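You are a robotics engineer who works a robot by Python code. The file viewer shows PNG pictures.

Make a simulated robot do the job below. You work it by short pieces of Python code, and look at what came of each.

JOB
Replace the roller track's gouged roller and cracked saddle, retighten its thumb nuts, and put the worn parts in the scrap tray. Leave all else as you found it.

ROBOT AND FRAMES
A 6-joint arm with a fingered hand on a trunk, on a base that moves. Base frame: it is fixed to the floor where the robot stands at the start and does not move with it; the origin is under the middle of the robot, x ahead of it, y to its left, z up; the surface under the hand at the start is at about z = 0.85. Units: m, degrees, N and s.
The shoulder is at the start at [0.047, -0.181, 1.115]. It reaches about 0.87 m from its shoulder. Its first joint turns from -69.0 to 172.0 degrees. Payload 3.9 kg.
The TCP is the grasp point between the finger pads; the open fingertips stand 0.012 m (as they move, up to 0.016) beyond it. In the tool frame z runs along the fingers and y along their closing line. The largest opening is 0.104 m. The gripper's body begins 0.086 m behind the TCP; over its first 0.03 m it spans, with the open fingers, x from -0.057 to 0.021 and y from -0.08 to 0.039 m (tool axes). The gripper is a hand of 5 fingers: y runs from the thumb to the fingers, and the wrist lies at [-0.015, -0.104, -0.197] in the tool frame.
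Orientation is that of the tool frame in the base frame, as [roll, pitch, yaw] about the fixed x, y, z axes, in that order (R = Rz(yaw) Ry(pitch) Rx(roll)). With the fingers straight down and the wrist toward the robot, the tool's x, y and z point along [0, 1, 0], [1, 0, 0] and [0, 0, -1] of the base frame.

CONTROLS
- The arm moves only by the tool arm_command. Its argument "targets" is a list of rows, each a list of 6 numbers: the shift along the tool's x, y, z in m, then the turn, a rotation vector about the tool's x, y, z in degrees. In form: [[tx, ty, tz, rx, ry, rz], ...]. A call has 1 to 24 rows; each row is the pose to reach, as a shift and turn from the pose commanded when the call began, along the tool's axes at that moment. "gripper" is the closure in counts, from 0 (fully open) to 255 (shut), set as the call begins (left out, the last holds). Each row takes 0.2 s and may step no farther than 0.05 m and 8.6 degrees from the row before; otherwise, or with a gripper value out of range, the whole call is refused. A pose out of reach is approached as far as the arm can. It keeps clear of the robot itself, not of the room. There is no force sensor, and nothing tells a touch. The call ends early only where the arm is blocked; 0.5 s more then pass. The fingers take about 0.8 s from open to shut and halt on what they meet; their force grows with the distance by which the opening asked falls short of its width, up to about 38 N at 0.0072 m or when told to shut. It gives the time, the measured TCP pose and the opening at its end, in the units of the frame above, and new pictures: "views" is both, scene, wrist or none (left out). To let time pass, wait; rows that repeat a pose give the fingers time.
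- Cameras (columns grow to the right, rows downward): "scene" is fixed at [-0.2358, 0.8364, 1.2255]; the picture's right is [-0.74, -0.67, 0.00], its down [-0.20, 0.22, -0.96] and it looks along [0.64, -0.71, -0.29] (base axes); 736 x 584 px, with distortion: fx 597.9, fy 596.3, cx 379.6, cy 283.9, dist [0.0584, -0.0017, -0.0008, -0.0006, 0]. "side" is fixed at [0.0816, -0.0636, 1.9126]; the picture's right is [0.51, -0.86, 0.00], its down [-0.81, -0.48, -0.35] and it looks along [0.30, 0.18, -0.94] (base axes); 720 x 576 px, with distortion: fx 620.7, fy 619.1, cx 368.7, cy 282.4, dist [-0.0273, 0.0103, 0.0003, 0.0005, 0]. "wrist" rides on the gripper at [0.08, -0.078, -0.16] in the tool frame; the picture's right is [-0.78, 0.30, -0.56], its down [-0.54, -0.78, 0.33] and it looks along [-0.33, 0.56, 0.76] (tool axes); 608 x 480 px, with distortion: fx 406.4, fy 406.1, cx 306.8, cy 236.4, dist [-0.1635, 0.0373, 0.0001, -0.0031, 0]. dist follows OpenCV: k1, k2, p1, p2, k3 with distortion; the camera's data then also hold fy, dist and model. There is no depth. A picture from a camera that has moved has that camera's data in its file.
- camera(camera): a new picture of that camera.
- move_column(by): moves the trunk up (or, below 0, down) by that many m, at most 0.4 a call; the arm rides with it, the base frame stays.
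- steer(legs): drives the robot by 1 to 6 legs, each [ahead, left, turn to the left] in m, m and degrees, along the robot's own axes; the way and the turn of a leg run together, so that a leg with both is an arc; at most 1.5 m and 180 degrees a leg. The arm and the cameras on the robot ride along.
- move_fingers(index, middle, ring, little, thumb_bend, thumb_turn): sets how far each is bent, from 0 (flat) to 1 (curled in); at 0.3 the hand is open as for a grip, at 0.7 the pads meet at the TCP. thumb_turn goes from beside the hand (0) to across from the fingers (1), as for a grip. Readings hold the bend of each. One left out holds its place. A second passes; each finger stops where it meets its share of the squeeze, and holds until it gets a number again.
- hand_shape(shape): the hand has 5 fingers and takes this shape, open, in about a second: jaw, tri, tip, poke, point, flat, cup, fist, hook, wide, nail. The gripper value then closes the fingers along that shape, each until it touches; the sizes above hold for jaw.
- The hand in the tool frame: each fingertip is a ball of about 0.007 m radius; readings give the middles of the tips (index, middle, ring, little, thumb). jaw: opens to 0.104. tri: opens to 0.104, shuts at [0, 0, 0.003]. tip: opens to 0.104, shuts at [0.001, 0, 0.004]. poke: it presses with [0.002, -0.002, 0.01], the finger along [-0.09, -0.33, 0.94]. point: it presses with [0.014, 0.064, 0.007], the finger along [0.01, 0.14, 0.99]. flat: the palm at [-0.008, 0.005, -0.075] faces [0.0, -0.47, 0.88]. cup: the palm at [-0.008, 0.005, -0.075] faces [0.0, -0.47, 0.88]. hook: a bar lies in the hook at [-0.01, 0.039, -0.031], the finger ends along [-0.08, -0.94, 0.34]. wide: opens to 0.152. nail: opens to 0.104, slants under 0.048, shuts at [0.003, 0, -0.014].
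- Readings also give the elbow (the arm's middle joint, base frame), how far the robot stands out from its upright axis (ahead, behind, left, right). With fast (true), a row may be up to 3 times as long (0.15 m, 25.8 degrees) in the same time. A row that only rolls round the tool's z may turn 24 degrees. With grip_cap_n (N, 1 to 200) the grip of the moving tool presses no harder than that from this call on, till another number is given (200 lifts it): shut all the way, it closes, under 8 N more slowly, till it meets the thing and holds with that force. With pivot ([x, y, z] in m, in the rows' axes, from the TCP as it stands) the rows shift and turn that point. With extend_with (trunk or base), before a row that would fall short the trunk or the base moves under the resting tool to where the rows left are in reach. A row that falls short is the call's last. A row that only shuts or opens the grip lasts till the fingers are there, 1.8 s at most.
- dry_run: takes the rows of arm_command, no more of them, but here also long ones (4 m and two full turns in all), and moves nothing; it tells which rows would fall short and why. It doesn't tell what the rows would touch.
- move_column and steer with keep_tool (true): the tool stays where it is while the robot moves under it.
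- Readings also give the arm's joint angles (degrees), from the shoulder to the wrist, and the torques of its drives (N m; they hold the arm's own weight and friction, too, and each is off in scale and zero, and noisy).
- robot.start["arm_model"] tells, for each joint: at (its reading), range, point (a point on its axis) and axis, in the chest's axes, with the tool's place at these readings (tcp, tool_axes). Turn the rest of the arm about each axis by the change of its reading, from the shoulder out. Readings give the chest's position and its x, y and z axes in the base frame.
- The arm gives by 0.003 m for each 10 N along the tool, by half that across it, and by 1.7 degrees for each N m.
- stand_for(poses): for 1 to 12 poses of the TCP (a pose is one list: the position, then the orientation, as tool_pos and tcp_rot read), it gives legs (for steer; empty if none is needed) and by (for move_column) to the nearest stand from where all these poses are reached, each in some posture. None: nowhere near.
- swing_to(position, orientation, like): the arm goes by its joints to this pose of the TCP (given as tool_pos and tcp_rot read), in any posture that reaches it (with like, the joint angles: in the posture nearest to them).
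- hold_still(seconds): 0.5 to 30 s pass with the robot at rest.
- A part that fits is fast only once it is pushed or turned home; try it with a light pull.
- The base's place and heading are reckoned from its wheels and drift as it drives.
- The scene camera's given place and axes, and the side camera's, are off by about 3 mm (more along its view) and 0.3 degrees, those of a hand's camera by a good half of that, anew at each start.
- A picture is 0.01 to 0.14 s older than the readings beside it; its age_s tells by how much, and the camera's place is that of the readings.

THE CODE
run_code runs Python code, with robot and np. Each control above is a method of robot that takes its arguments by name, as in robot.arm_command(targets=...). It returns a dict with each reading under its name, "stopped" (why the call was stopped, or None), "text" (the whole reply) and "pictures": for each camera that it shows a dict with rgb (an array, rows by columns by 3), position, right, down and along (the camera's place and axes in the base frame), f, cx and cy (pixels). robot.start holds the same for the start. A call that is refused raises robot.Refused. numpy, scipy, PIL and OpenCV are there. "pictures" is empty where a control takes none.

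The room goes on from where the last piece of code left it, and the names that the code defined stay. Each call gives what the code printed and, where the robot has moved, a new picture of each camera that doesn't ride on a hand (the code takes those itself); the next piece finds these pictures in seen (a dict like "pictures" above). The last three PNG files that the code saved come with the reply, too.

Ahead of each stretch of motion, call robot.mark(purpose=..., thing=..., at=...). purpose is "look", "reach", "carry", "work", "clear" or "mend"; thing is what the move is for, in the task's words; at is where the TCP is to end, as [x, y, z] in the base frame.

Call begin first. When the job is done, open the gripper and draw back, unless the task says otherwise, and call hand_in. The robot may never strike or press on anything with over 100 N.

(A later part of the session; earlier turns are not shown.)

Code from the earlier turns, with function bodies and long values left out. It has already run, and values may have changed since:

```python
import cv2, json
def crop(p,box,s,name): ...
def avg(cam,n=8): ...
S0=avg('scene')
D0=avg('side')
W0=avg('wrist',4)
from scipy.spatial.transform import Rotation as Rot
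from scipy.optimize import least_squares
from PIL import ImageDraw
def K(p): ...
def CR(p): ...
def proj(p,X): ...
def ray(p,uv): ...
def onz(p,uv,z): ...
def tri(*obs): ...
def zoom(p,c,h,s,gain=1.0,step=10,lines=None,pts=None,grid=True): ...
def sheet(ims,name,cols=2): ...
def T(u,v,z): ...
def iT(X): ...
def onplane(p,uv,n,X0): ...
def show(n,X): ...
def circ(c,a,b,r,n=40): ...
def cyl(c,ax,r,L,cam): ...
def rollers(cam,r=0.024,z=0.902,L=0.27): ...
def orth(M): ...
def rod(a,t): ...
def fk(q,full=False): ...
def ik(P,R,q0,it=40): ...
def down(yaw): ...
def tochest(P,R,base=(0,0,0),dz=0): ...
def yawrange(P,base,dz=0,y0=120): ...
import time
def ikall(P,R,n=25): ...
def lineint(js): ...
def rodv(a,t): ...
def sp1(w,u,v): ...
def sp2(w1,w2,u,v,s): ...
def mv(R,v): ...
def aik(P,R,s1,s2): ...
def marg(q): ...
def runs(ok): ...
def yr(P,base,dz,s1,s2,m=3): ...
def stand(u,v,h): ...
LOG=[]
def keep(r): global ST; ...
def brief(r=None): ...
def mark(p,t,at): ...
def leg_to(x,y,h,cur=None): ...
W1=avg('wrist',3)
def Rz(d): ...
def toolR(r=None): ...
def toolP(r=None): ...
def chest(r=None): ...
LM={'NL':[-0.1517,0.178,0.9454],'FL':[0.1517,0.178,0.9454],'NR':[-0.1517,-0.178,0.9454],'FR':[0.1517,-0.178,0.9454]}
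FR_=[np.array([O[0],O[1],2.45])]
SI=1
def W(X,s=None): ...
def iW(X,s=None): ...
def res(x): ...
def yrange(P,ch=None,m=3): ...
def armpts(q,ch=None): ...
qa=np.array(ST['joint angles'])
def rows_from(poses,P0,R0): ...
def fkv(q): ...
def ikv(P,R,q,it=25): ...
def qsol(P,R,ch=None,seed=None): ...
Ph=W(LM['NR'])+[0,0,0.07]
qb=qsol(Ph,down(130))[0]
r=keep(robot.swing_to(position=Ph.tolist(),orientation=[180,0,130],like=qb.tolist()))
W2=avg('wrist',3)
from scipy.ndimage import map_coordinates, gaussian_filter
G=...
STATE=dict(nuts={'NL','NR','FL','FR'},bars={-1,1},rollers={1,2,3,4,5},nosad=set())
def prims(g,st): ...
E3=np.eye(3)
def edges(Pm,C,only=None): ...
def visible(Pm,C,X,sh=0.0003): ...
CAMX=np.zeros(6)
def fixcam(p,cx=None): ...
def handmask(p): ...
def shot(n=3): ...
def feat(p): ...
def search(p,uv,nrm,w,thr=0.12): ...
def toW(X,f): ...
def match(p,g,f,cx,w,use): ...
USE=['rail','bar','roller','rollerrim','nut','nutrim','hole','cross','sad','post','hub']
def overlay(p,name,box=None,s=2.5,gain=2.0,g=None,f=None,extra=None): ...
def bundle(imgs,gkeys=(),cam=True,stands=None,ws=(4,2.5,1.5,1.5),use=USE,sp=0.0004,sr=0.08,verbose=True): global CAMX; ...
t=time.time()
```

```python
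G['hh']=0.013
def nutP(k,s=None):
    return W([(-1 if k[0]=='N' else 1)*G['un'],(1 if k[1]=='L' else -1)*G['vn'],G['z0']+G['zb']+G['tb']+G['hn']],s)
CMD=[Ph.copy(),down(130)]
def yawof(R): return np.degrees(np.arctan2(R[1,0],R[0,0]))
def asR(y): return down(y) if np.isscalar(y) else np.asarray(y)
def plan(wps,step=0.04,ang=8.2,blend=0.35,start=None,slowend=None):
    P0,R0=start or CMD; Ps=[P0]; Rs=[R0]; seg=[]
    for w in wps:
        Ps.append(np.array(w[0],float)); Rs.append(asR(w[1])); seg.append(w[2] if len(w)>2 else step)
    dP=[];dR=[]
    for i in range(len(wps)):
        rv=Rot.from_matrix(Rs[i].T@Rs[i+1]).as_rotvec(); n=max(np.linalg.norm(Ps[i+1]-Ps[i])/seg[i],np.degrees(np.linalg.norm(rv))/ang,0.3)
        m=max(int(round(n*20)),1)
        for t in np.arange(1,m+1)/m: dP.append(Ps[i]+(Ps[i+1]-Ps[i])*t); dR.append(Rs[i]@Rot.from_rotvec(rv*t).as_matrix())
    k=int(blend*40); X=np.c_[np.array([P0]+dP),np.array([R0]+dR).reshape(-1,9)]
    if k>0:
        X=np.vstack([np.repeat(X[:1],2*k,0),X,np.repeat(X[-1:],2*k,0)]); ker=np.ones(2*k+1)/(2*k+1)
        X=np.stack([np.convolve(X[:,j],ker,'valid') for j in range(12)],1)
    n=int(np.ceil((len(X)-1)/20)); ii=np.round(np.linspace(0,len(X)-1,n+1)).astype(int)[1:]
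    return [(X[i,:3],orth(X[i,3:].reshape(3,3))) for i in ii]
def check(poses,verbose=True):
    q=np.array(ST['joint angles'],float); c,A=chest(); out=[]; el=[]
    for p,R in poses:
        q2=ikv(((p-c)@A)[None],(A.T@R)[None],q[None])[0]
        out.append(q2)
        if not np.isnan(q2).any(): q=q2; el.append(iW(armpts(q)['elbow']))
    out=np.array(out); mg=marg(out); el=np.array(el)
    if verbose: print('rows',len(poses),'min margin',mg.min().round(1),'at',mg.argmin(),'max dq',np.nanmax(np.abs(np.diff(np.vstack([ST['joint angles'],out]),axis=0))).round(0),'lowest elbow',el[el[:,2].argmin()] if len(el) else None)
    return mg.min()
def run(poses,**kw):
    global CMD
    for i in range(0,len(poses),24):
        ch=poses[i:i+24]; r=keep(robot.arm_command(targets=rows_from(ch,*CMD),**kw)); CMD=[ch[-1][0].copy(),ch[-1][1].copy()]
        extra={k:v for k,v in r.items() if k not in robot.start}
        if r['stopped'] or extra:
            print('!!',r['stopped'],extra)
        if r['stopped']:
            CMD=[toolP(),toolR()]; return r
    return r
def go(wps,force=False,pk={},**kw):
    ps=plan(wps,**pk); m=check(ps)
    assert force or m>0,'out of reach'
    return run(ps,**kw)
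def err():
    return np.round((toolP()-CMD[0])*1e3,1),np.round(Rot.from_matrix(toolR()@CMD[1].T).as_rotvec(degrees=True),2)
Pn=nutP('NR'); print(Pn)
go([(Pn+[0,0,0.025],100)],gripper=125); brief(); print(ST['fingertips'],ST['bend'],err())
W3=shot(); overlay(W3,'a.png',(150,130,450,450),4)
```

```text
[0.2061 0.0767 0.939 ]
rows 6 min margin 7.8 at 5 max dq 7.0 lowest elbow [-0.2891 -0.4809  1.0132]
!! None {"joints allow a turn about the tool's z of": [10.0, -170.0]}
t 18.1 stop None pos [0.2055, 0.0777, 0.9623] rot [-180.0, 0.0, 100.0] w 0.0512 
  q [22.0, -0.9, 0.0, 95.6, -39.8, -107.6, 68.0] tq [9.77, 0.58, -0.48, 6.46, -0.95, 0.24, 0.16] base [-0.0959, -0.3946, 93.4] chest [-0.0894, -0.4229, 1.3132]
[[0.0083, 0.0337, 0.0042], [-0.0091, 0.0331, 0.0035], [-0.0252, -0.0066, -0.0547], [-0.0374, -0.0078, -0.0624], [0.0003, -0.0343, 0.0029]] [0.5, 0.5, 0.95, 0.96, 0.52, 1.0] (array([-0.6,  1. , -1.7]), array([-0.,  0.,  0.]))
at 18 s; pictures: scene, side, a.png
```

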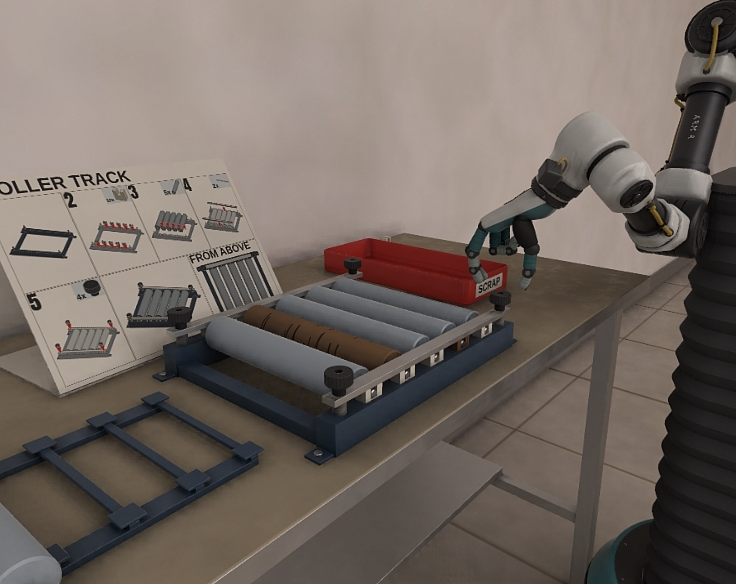

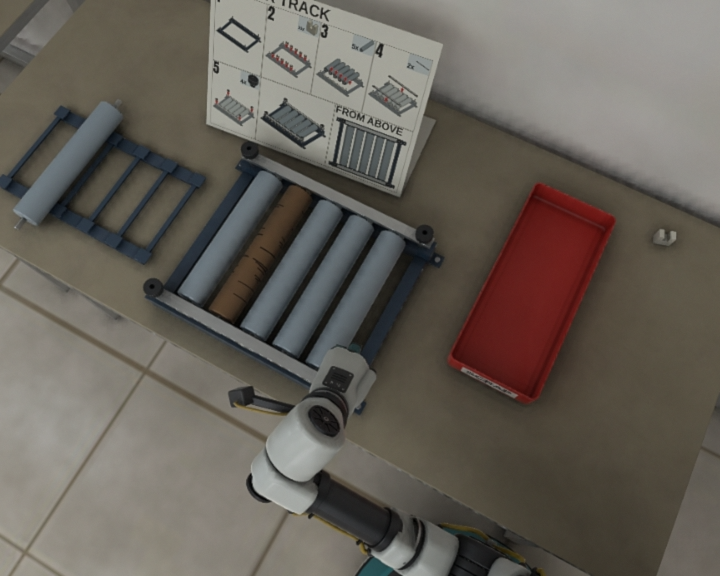

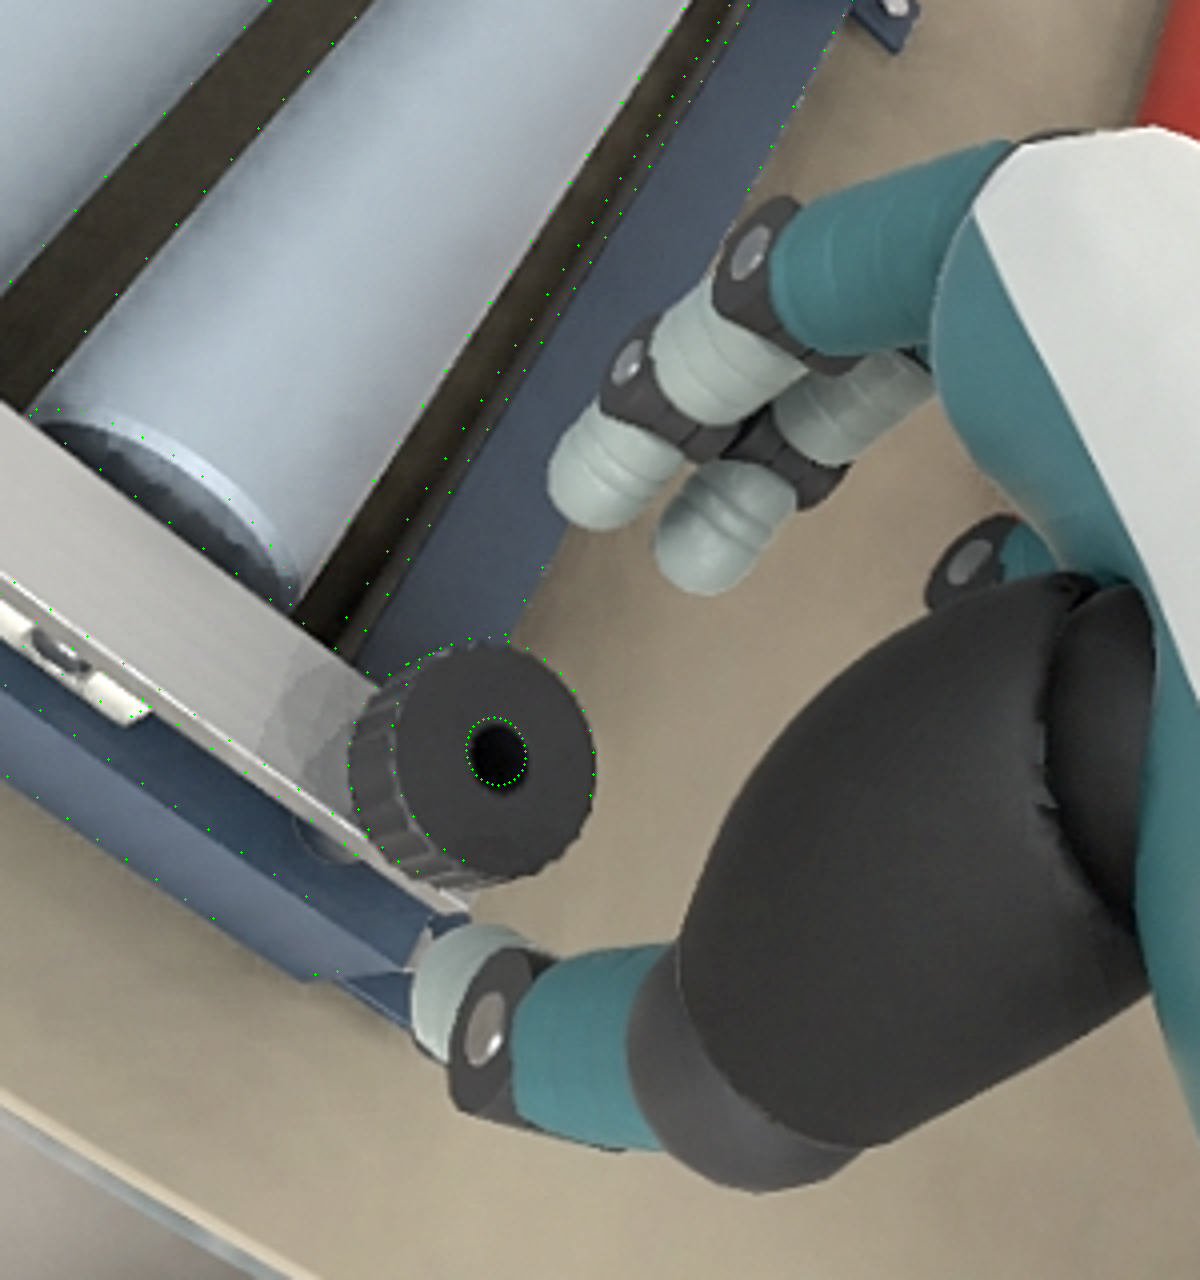

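```python
for p in (W1,W2,W3): r=p['st']; print(toolR(r).T@(p['position']-toolP(r)),(CR(p)@toolR(r))[2])
t=time.time(); bundle([W1,W2,W3],gkeys=['z0'],ws=(2.5,1.5)); print(time.time()-t)
Pn=nutP('NR'); print(Pn)
go([(Pn+[0,0,-0.003],100,0.015)]); brief(); print(err())
r=run([tuple(CMD)],gripper=255); brief(); print(ST['fingertips'],ST['bend'],err())
W4=shot(); overlay(W4,'a.png',(200,180,400,400),5)
S2=avg('scene',3); zoom(S2,(500,295),40,10,1.8,grid=False).save('b.png')
```

```text
[ 0.0808 -0.0768 -0.1608] [-0.3333  0.5555  0.7618]
[ 0.0818 -0.0775 -0.1602] [-0.3344  0.5553  0.7614]
[ 0.0789 -0.0778 -0.1621] [-0.3331  0.5542  0.7628]
{'z0': (np.float64(0.848), np.float64(0.0019))}
cam mm/deg [-1.9667  0.431  -1.6598] [ 0.0158  0.2455 -0.1134] +- [1.1677 0.841  1.433 ]
stand 1 [0.3465 0.2646 3.5177] +- [0.0008 0.0008 0.1837]
  n 981 med 0.2 [ 0.1  0.  -0. ] [ 0.03  0.06 -0.05]
  n 820 med 0.22 [-0.   0.2 -0.3] [-0.04 -0.01 -0.03]
  n 671 med 0.24 [-0.1 -0.1  0.2] [ 0.01 -0.    0.06]
3.4385979175567627
[0.2053 0.077  0.9388]
rows 4 min margin 8.2 at 0 max dq 1.0 lowest elbow [-0.3037 -0.483   1.012 ]
!! None {"joints allow a turn about the tool's z of": [20.0, -180.0]}
t 19.2 stop None pos [0.2051, 0.0779, 0.9364] rot [-180.0, 0.0, 100.1] w 0.0517 
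  q [20.0, -1.0, 0.0, 93.0, -39.0, -103.9, 70.9] tq [9.52, 1.34, -0.8, 6.66, -0.96, 0.34, 0.19] base [-0.0959, -0.3946, 93.4] chest [-0.0893, -0.423, 1.3132]
(array([-0.2,  0.9,  0.6]), array([-0. ,  0. ,  0.1]))
!! None {"joints allow a turn about the tool's z of": [20.0, -180.0]}
t 21.1 stop None pos [0.2048, 0.0779, 0.9365] rot [-179.9, -0.1, 100.2] w 0.0223 
  q [19.9, -1.1, 0.0, 93.0, -39.1, -103.9, 70.8] tq [9.34, 1.28, -0.65, 6.69, -1.1, 0.23, 0.18] base [-0.0959, -0.3946, 93.4] chest [-0.0895, -0.423, 1.3132]
[[0.009, 0.0185, 0.0037], [-0.009, 0.019, 0.0036], [-0.0248, -0.008, -0.0608], [-0.0366, -0.0082, -0.0667], [-0.0001, -0.0184, 0.0019]] [0.62, 0.61, 0.99, 1.0, 0.6, 1.0] (array([-0.5,  0.9,  0.7]), array([0.08, 0.12, 0.2 ]))
at 21 s; pictures: scene, side, a.png, b.png
```

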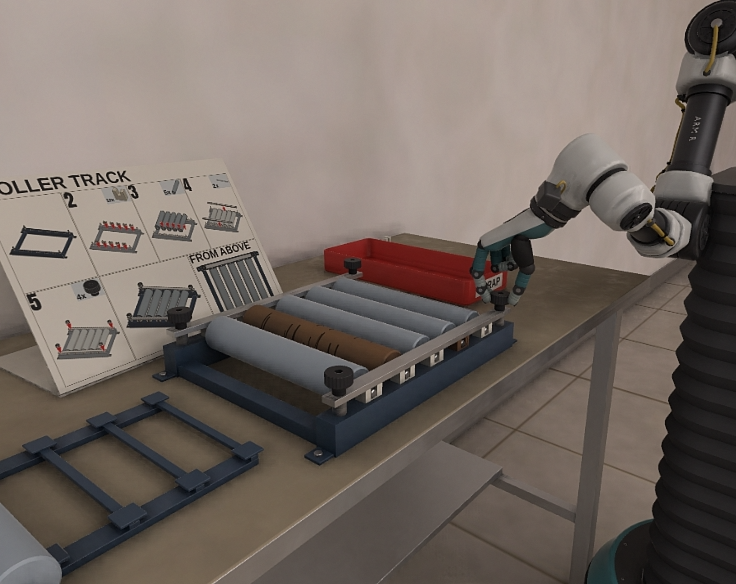

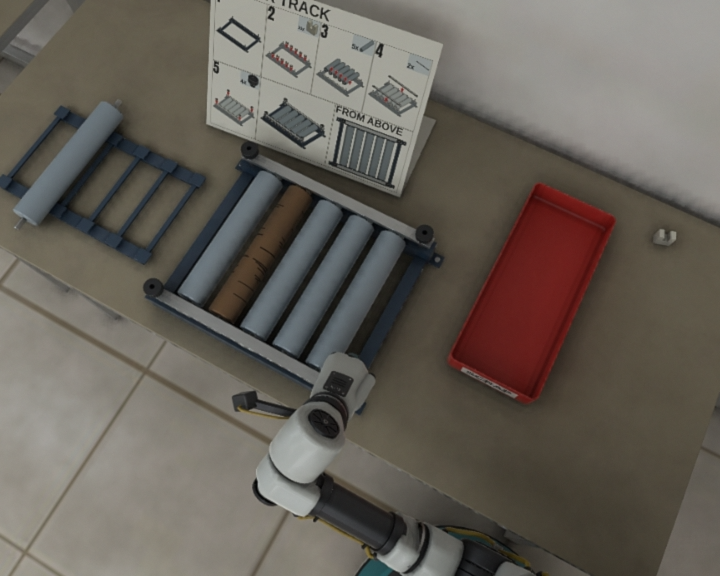

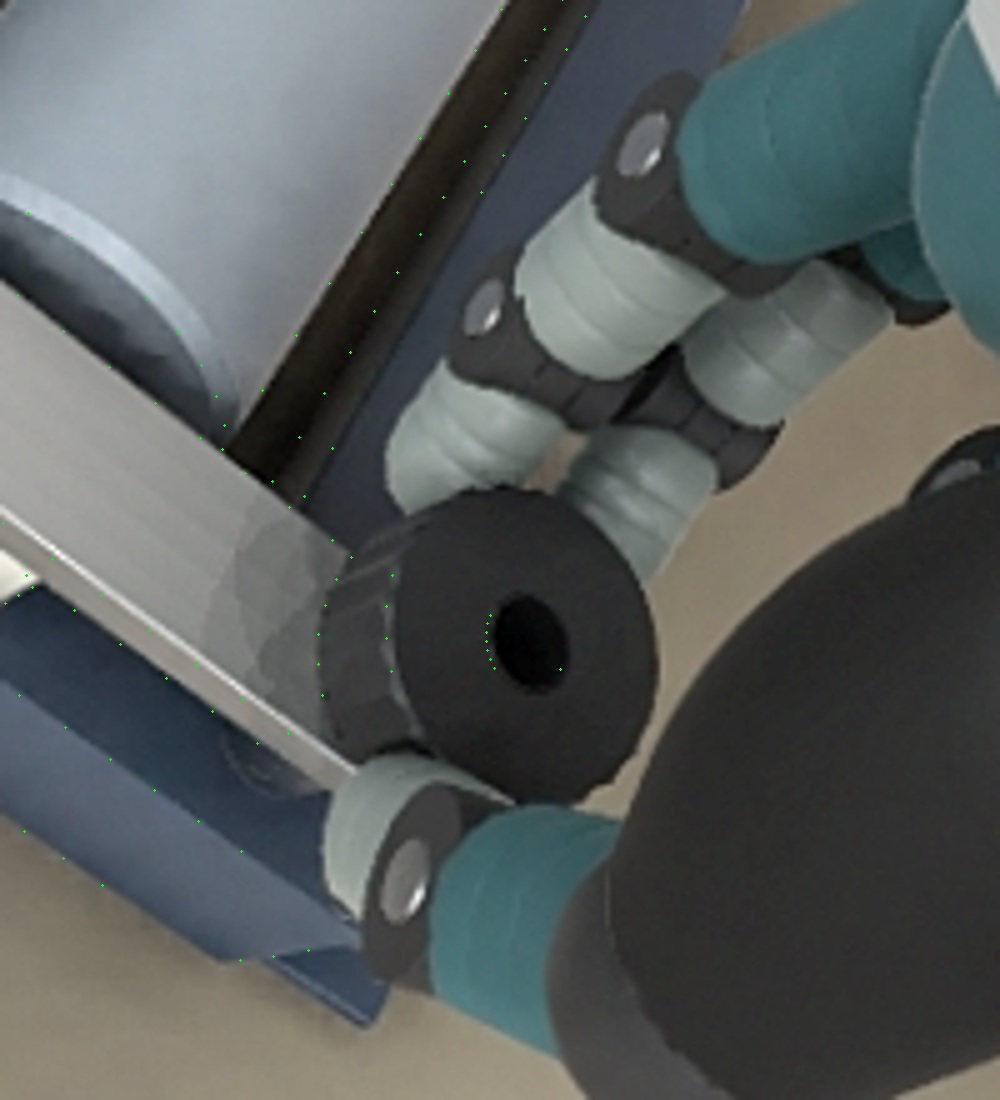

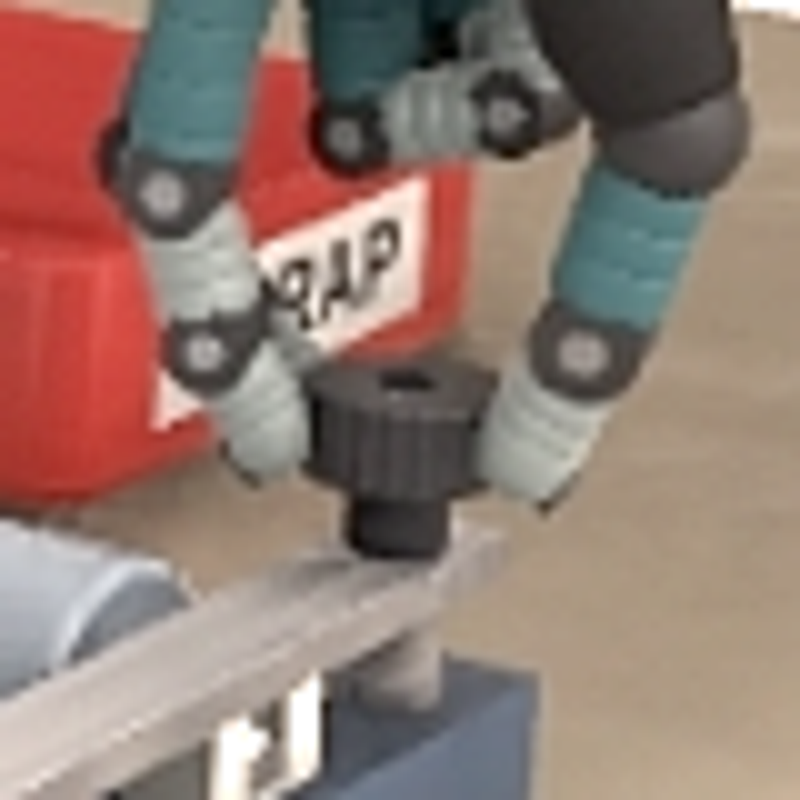

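```python
def run(poses,**kw):
    global CMD
    for i in range(0,len(poses),24):
        ch=poses[i:i+24]; r=keep(robot.arm_command(targets=rows_from(ch,*CMD),**kw)); CMD=[ch[-1][0].copy(),ch[-1][1].copy()]
        extra={k:v for k,v in r.items() if k not in robot.start and not k.startswith('joints allow')}
        if r['stopped'] or extra: print('!!',r['stopped'],extra)
        if r['stopped']:
            CMD=[toolP(),toolR()]; return r
    return r
def roll(d,rate=20,**kw):
    n=int(np.ceil(abs(d)/rate))+1; w=np.ones(n); w[0]=w[-1]=0.5; a=np.cumsum(w)/w.sum()*d
    ps=[(CMD[0].copy(),Rz(x)@CMD[1]) for x in a]; assert check(ps,False)>0
    return run(ps,**kw)
MP=np.array([0.08,-0.078,-0.16]); MR=orth(np.mean([CR(p)@toolR(p['st']) for p in (W0|{'st':LOG[0]},W1,W2,W3,W4)],0))
def camtool(p):
    R=CR(p).T@MR; return p['position']-R@MP,R
def cerr(p):
    P,R=camtool(p); return np.round((P-CMD[0])*1e3,2),np.round(Rot.from_matrix(R@CMD[1].T).as_rotvec(degrees=True),2)
print(cerr(W4))
mark('work','near right thumb nut',CMD[0])
roll(165); brief(); print(ST['fingertips'])
W5=shot(); print(cerr(W5)); sheet([zoom(W4,(300,305),50,7,3,grid=False),zoom(W5,(300,305),50,7,3,grid=False)],'a.png')
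S3=avg('scene',3); sheet([zoom(S2,(500,300),30,11,2.2),zoom(S3,(500,300),30,11,2.2)],'b.png')
```

```text
(array([-0.86,  0.5 ,  1.  ]), array([0.02, 0.03, 0.17]))
t 23.7 stop None pos [0.208, 0.0764, 0.9363] rot [179.9, 0.0, -95.0] w 0.0197 
  q [24.1, 33.5, 0.0, 89.9, 71.1, -104.0, -69.2] tq [10.33, 3.18, -0.59, 6.05, 0.68, 1.11, 0.14] base [-0.0958, -0.3946, 93.4] chest [-0.0866, -0.4242, 1.312]
[[0.0091, 0.0157, 0.0031], [-0.0069, 0.0191, 0.0033], [-0.025, -0.0036, -0.0657], [-0.0366, -0.0067, -0.0709], [0.0011, -0.0202, 0.0018]]
(array([-0.46, -2.45,  1.01]), array([ 0.04, -0.03, -0.03]))
at 24 s; pictures: scene, side, a.png, b.png
```

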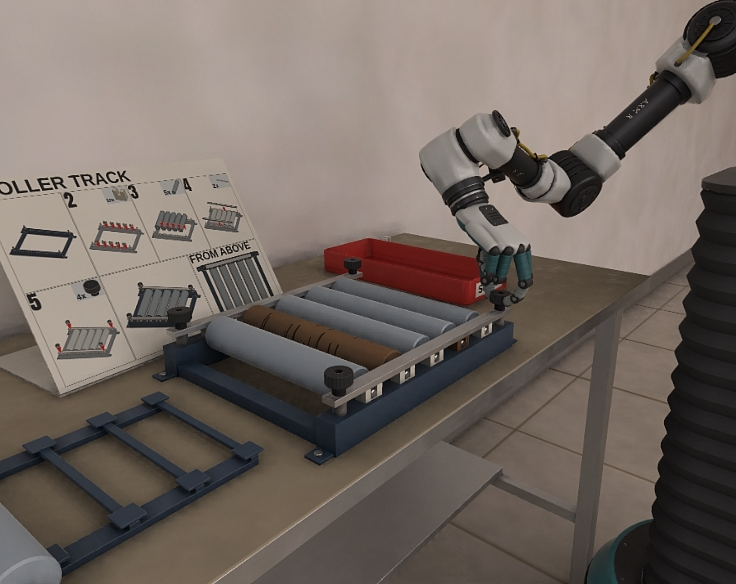

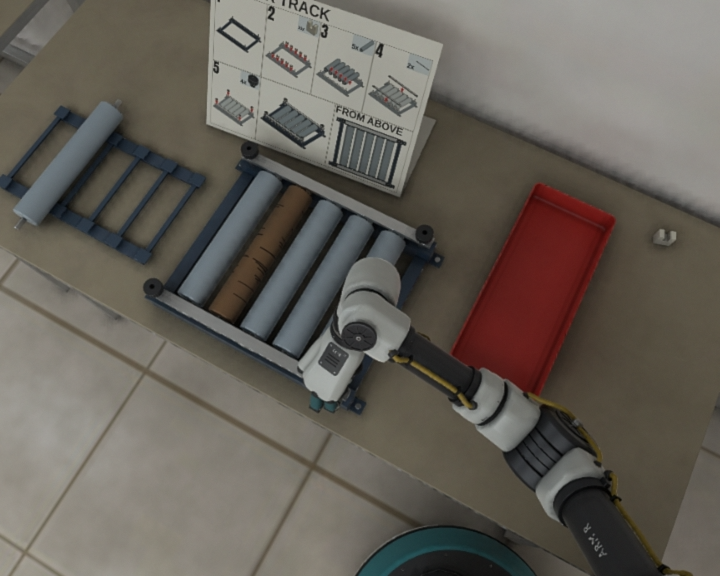

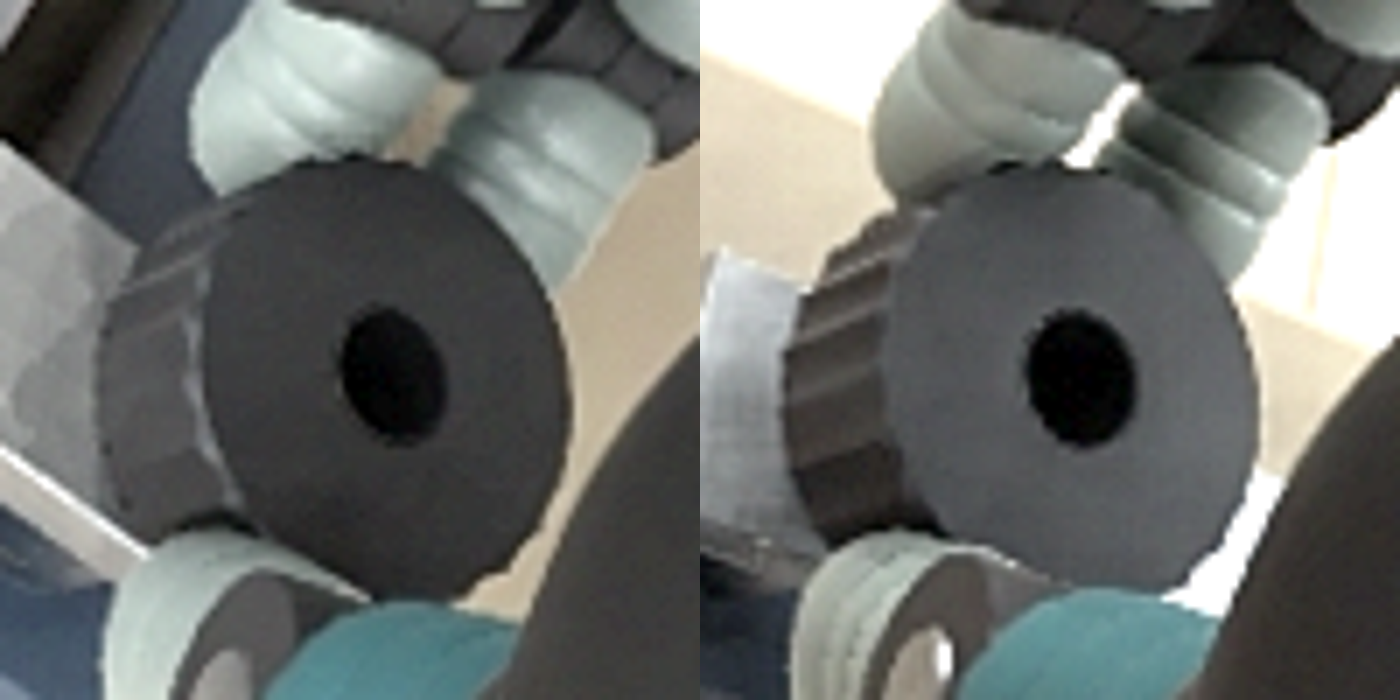

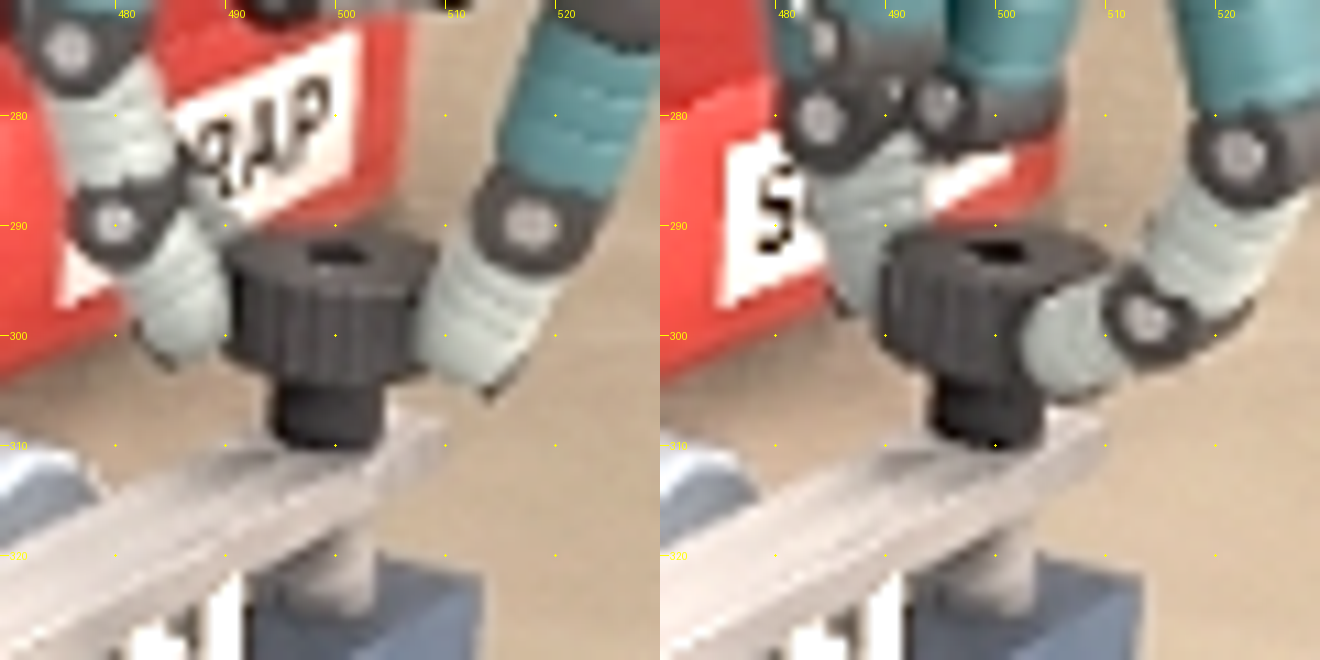

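```python
def rollseq(d,lead,rate):
    n=int(np.ceil((abs(d)-sum(lead))/rate))+1; w=np.ones(n); w[0]=w[-1]=0.5
    a=np.cumsum(np.r_[lead,w/w.sum()*(abs(d)-sum(lead))])*np.sign(d)
    return [(CMD[0].copy(),Rz(x)@CMD[1]) for x in a]
def stroke(d,cap=25,rate=21):
    ps=rollseq(d,[0.3,0.5,1.0],rate); assert check(ps,False)>0; return run(ps,gripper=255,grip_cap_n=cap)
def back(d,dP=(0,0,0),g=140,rate=23.5):
    ps=rollseq(d,[0.3,1.0],rate); dP=np.array(dP,float)
    if np.abs(dP).max()>0: ps.append((ps[-1][0]+dP,ps[-1][1]))
    assert check(ps,False)>0; return run(ps,gripper=g)
def holev(p,c,h=(4,2)):
    a=p['rgb'].astype(float).mean(2); x0,y0=int(round(c[0]))-h[0],int(round(c[1]))-h[1]; s=a[y0:y0+2*h[1]+1,x0:x0+2*h[0]+1]
    w=np.clip(np.percentile(s,60)*0.85-s,0,None); yy,xx=np.mgrid[:s.shape[0],:s.shape[1]]
    return np.round([x0+(w*xx).sum()/w.sum(),y0+(w*yy).sum()/w.sum()],2)
def shot(n=3):
    p=avg('wrist',n); p['st']=LOG[-1]; p['si']=SI; p['state']={k:set(v) for k,v in STATE.items()}; p['mask']=handmask(p); p['cmd']=[CMD[0].copy(),CMD[1].copy()]; return p
print(holev(S0,(500,292.6)),holev(S2,(500,292.6)),holev(S3,(500,292.3)))
SS=[];WW=[]
for i in range(2):
    back(-165); print(ST['clock'],ST['grip_width']); WW.append(shot()); SS.append(avg('scene',3)); print(holev(SS[-1],(500,292)),cerr(WW[-1]))
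    stroke(165); print(ST['clock'],ST['grip_width']); WW.append(shot()); SS.append(avg('scene',3)); print(holev(SS[-1],(500,292)),cerr(WW[-1]))
sheet([zoom(p,(300,305),50,6,3,grid=False) for p in WW],'a.png')
sheet([zoom(p,(500,300),30,10,2.2) for p in SS],'b.png')
```

```text
[500.21 292.68] [500.2  292.63] [500.3  292.42]
26.3 0.0458
[500.48 292.44] (array([-1.06,  0.49,  0.96]), array([ 0.01, -0.31, -0.33]))
29.1 0.0216
[500.28 292.  ] (array([-0.9 , -1.67, -0.19]), array([-0.07, -0.06, -0.09]))
31.7 0.0474
[500.55 292.02] (array([-1.51, -1.83,  1.19]), array([ 0.11,  0.04, -0.39]))
34.6 0.0224
[500.02 291.67] (array([-0.26, -0.43, -0.2 ]), array([0.03, 0.14, 0.26]))
at 35 s; pictures: scene, side, a.png, b.png
```

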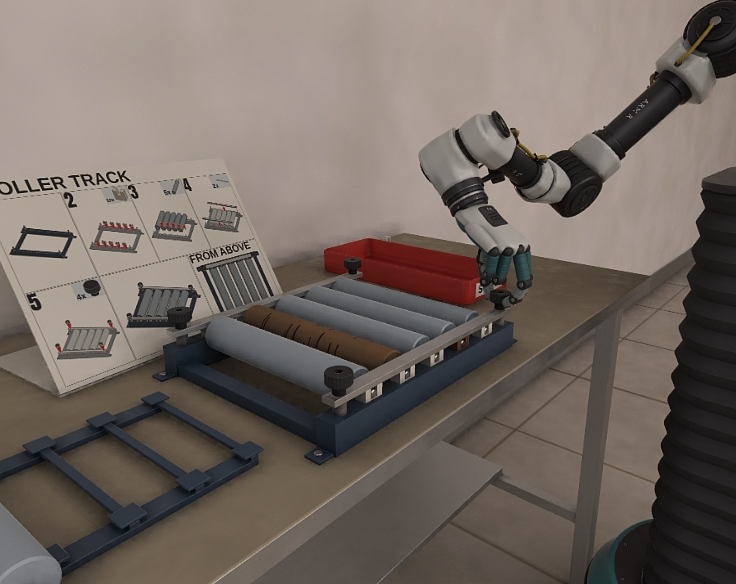

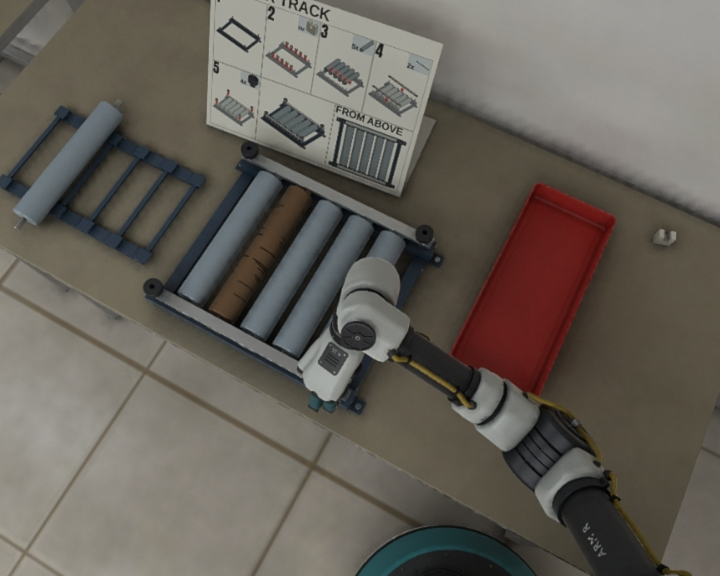

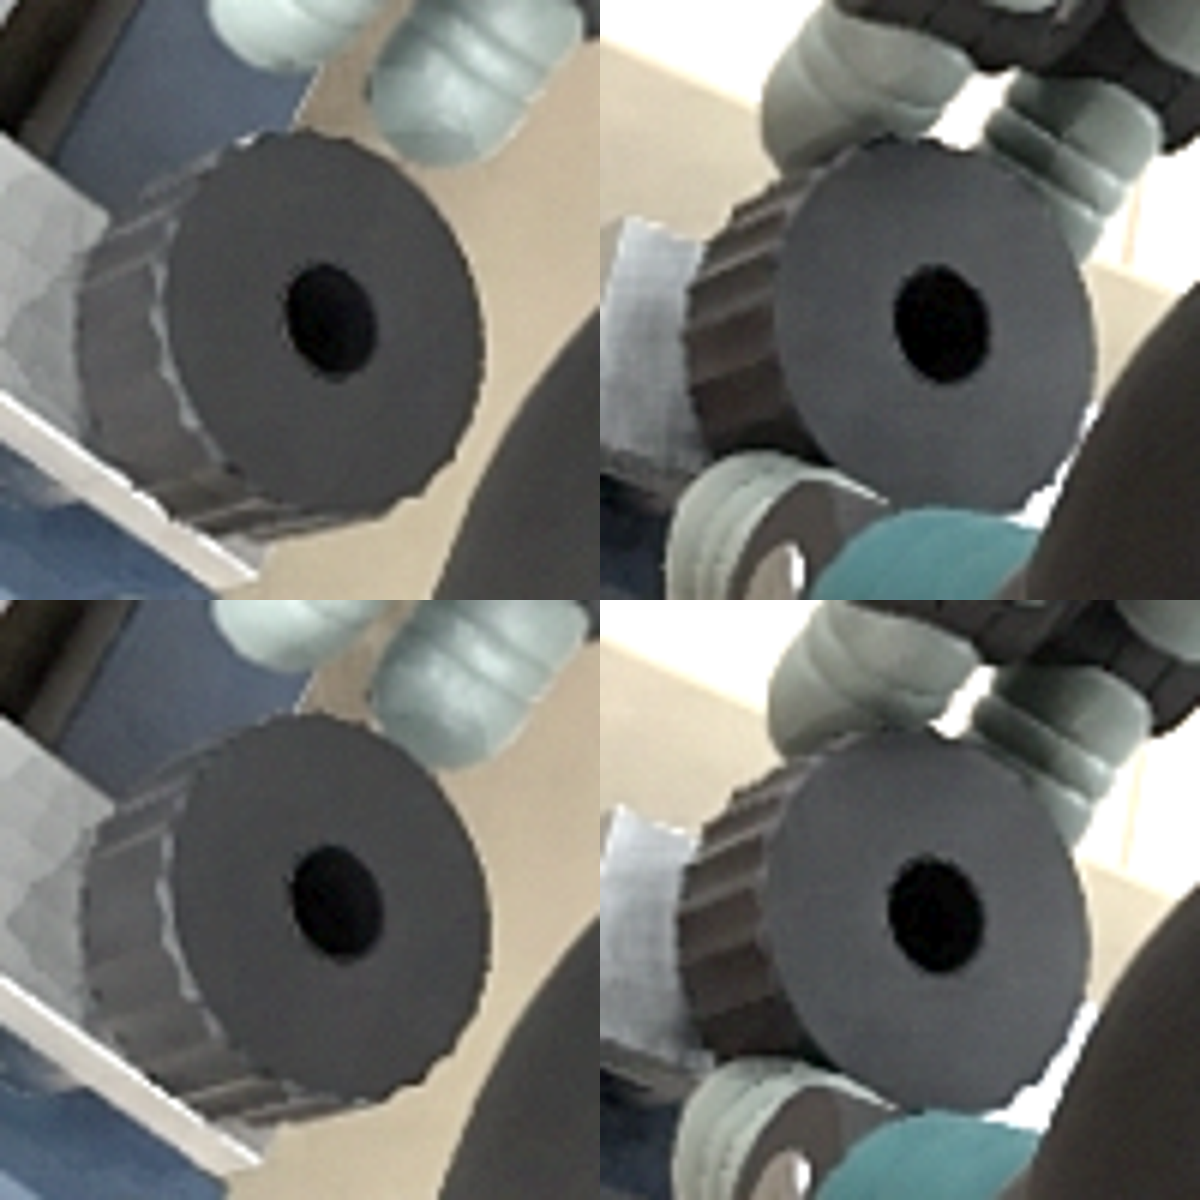

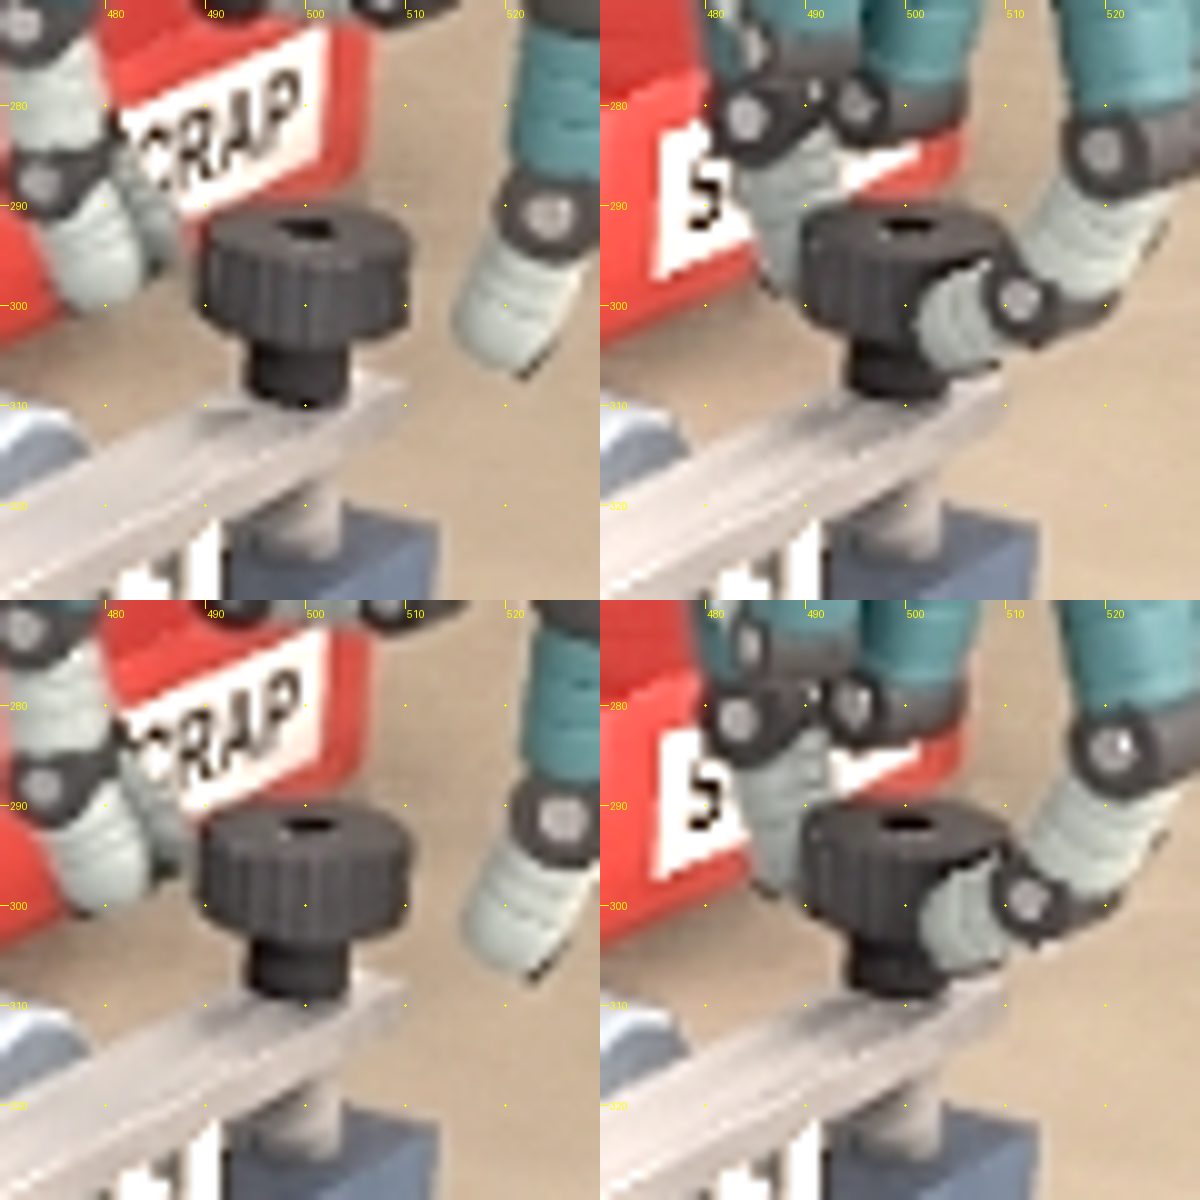

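```python
run([(CMD[0]+[0,0,0.003],CMD[1])]); brief(); p=avg('scene',3); print(holev(p,(500,291),(4,3)))
w=shot(); sheet([zoom(w,(300,305),50,6,3,grid=False),zoom(p,(500,300),30,10,2.2)],'a.png')
```

```text
t 35.3 stop None pos [0.208, 0.0744, 0.9366] rot [179.9, 0.0, -94.8] w 0.0223 
  q [24.1, 33.6, 0.0, 89.8, 71.4, -104.0, -69.4] tq [11.3, 5.32, -0.69, 7.62, 0.61, 0.69, 0.23] base [-0.0958, -0.3946, 93.4] chest [-0.0885, -0.4228, 1.3122]
[499.98 291.64]
at 35 s; pictures: scene, side, a.png
```

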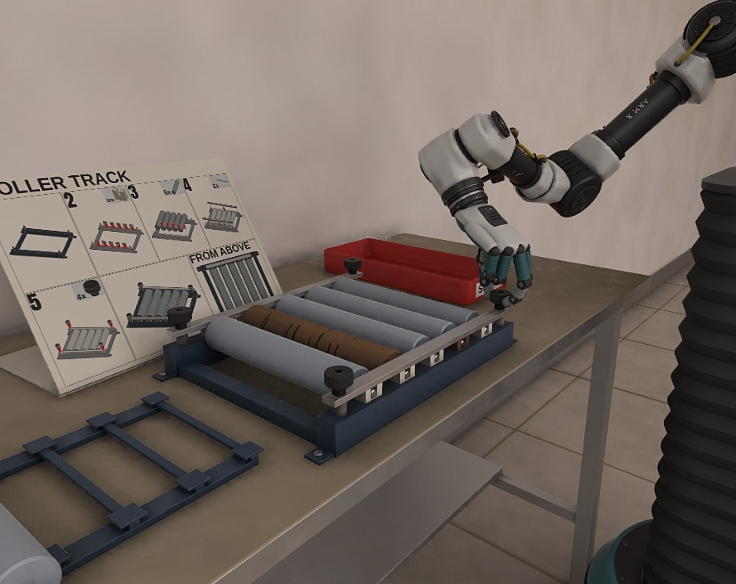

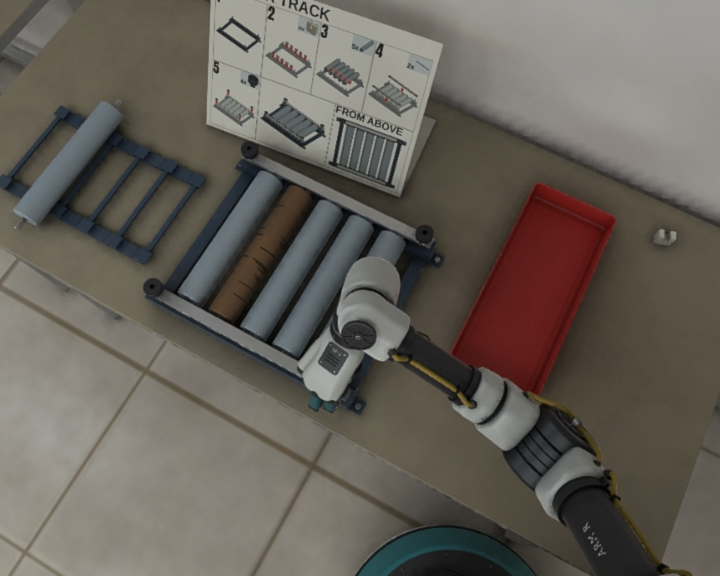

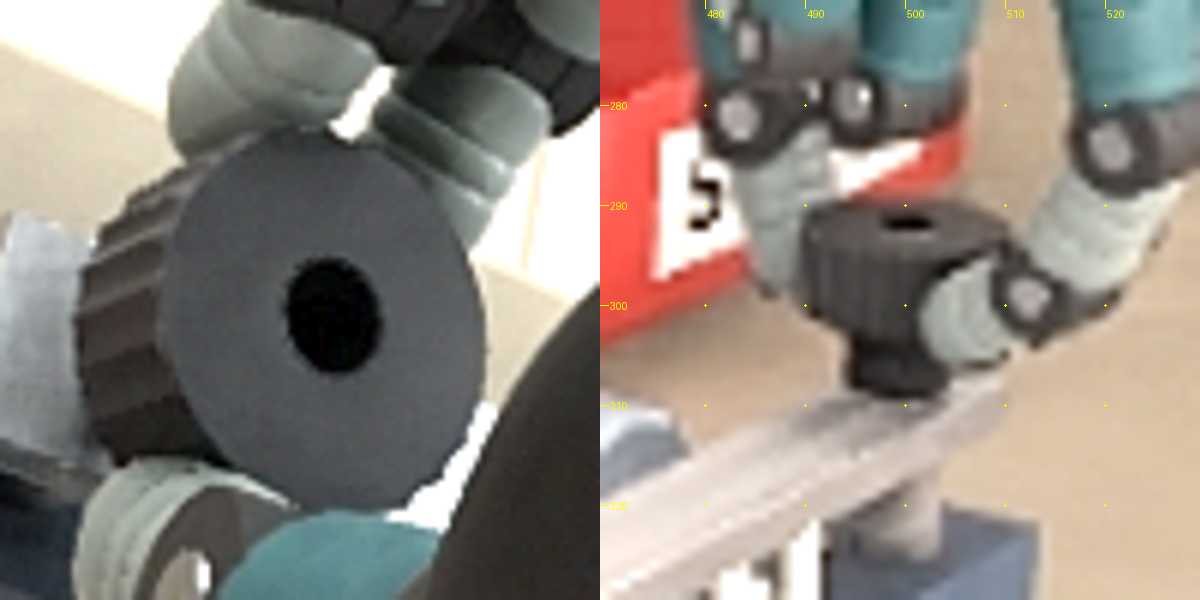

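```python
def rollseq(d,lead,rate,dP0=(0,0,0),dP1=(0,0,0)):
    rest=abs(d)-sum(lead)-16; n=int(np.ceil(rest/rate))
    a=np.cumsum(np.r_[lead,8,[rest/n]*n,8])*np.sign(d); dP0=np.array(dP0,float); dP1=np.array(dP1,float)
    return [(CMD[0]+(dP0 if i>=len(lead) else 0)+(dP1 if i==len(a)-1 else 0),Rz(x)@CMD[1]) for i,x in enumerate(a)]
def stroke(d,dz=0,cap=25,rate=22):
    ps=rollseq(d,[0.3,0.5,1.0],rate,dP1=(0,0,dz)); assert check(ps,False)>0; return run(ps,gripper=255,grip_cap_n=cap)
def back(d,dP=(0,0,0),g=140,rate=23.8):
    ps=rollseq(d,[0.3,1.0],rate,dP0=dP); assert check(ps,False)>0; return run(ps,gripper=g)
v0=291.64; tot=495; hist=[]
for i in range(4):
    back(-165,(0,0,0 if i==0 else -0.0014)); p=avg('scene',3); va=holev(p,(500,v0),(4,3))[1]; WW.append(shot())
    stroke(165,0.002); tot+=165; p=avg('scene',3); vb=holev(p,(500,va-0.4),(4,3))[1]; WW.append(shot())
    print(tot,ST['clock'],va,vb,ST['grip_width'],ST['joint torques'],CMD[0][2]); v0=vb
    if va-vb>0.8: break
sheet([zoom(WW[-1],(300,305),50,6,3,grid=False),zoom(p,(500,300),30,10,2.2)],'a.png')
```

```text
660 40.9 291.81 291.53 0.0207 [11.04, 4.14, -0.5, 6.45, 0.48, 0.57, 0.22] 0.9408173242340646
825 46.5 292.13 292.28 0.0211 [11.68, 4.49, -0.78, 6.76, 0.29, 1.36, 0.07] 0.9414173242340647
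990 51.9 291.79 290.72 0.0216 [12.69, 4.52, -0.45, 7.12, 0.23, 1.8, 0.05] 0.9420173242340647
at 52 s; pictures: scene, side, a.png
```

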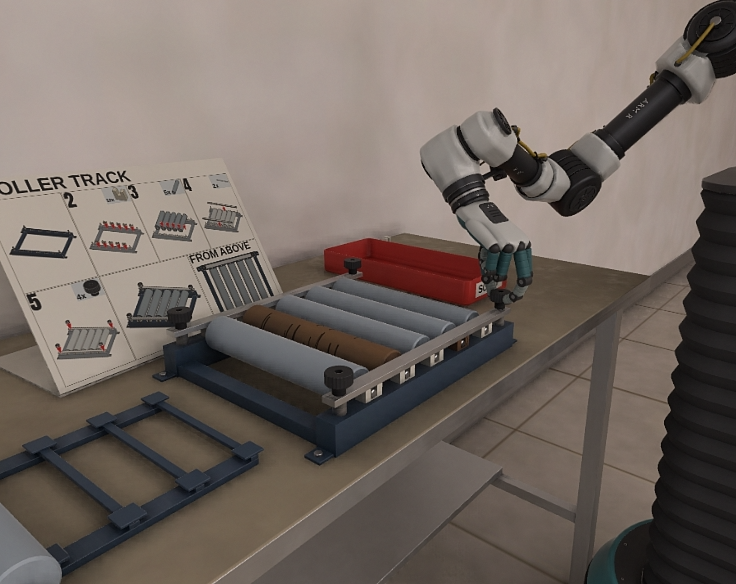

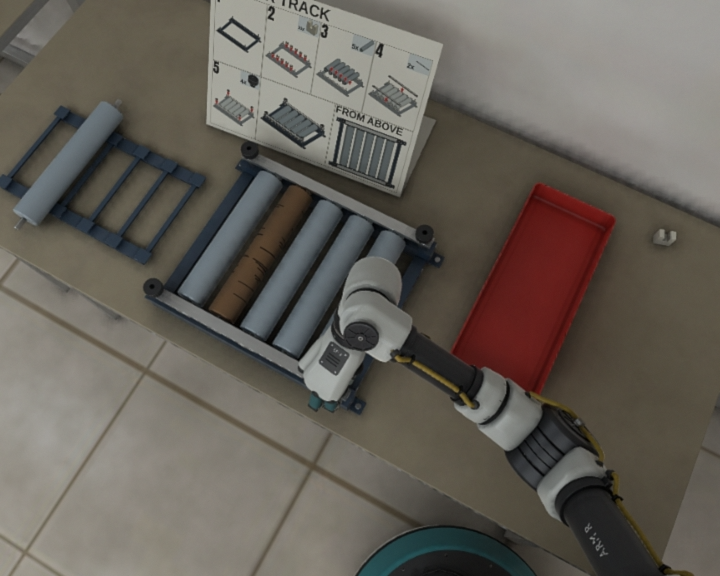

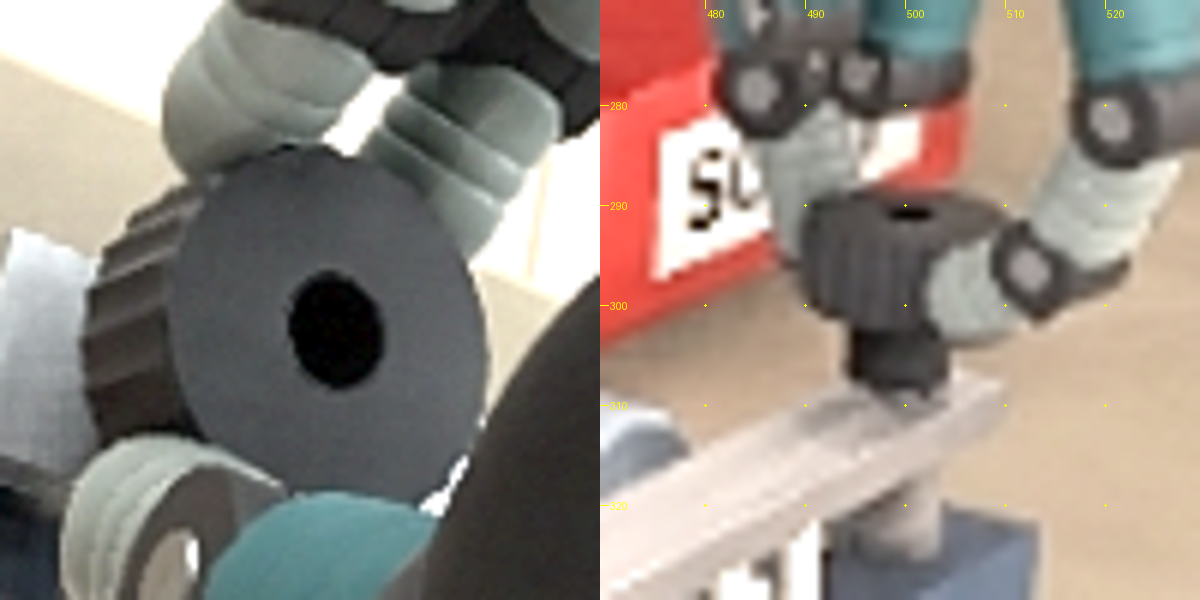

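```python
mark('carry','near right thumb nut',W([-0.15,-0.29,0.872]))
run([(CMD[0]+[0,0,0.002],CMD[1]),(CMD[0]+[0,0,0.005],CMD[1])]); p=avg('scene',3); v=holev(p,(500,287.5),(4,3)); print(v)
if v[1]<288.6:
    go([(CMD[0]+[0,0,0.018],CMD[1],0.008)]); brief()
p=avg('scene',3); W6=shot(); sheet([zoom(W6,(290,305),60,6,3,grid=False),zoom(p,(500,295),30,12,2.2)],'a.png')
```

```text
[499.73 290.18]
at 53 s; pictures: scene, side, a.png
```

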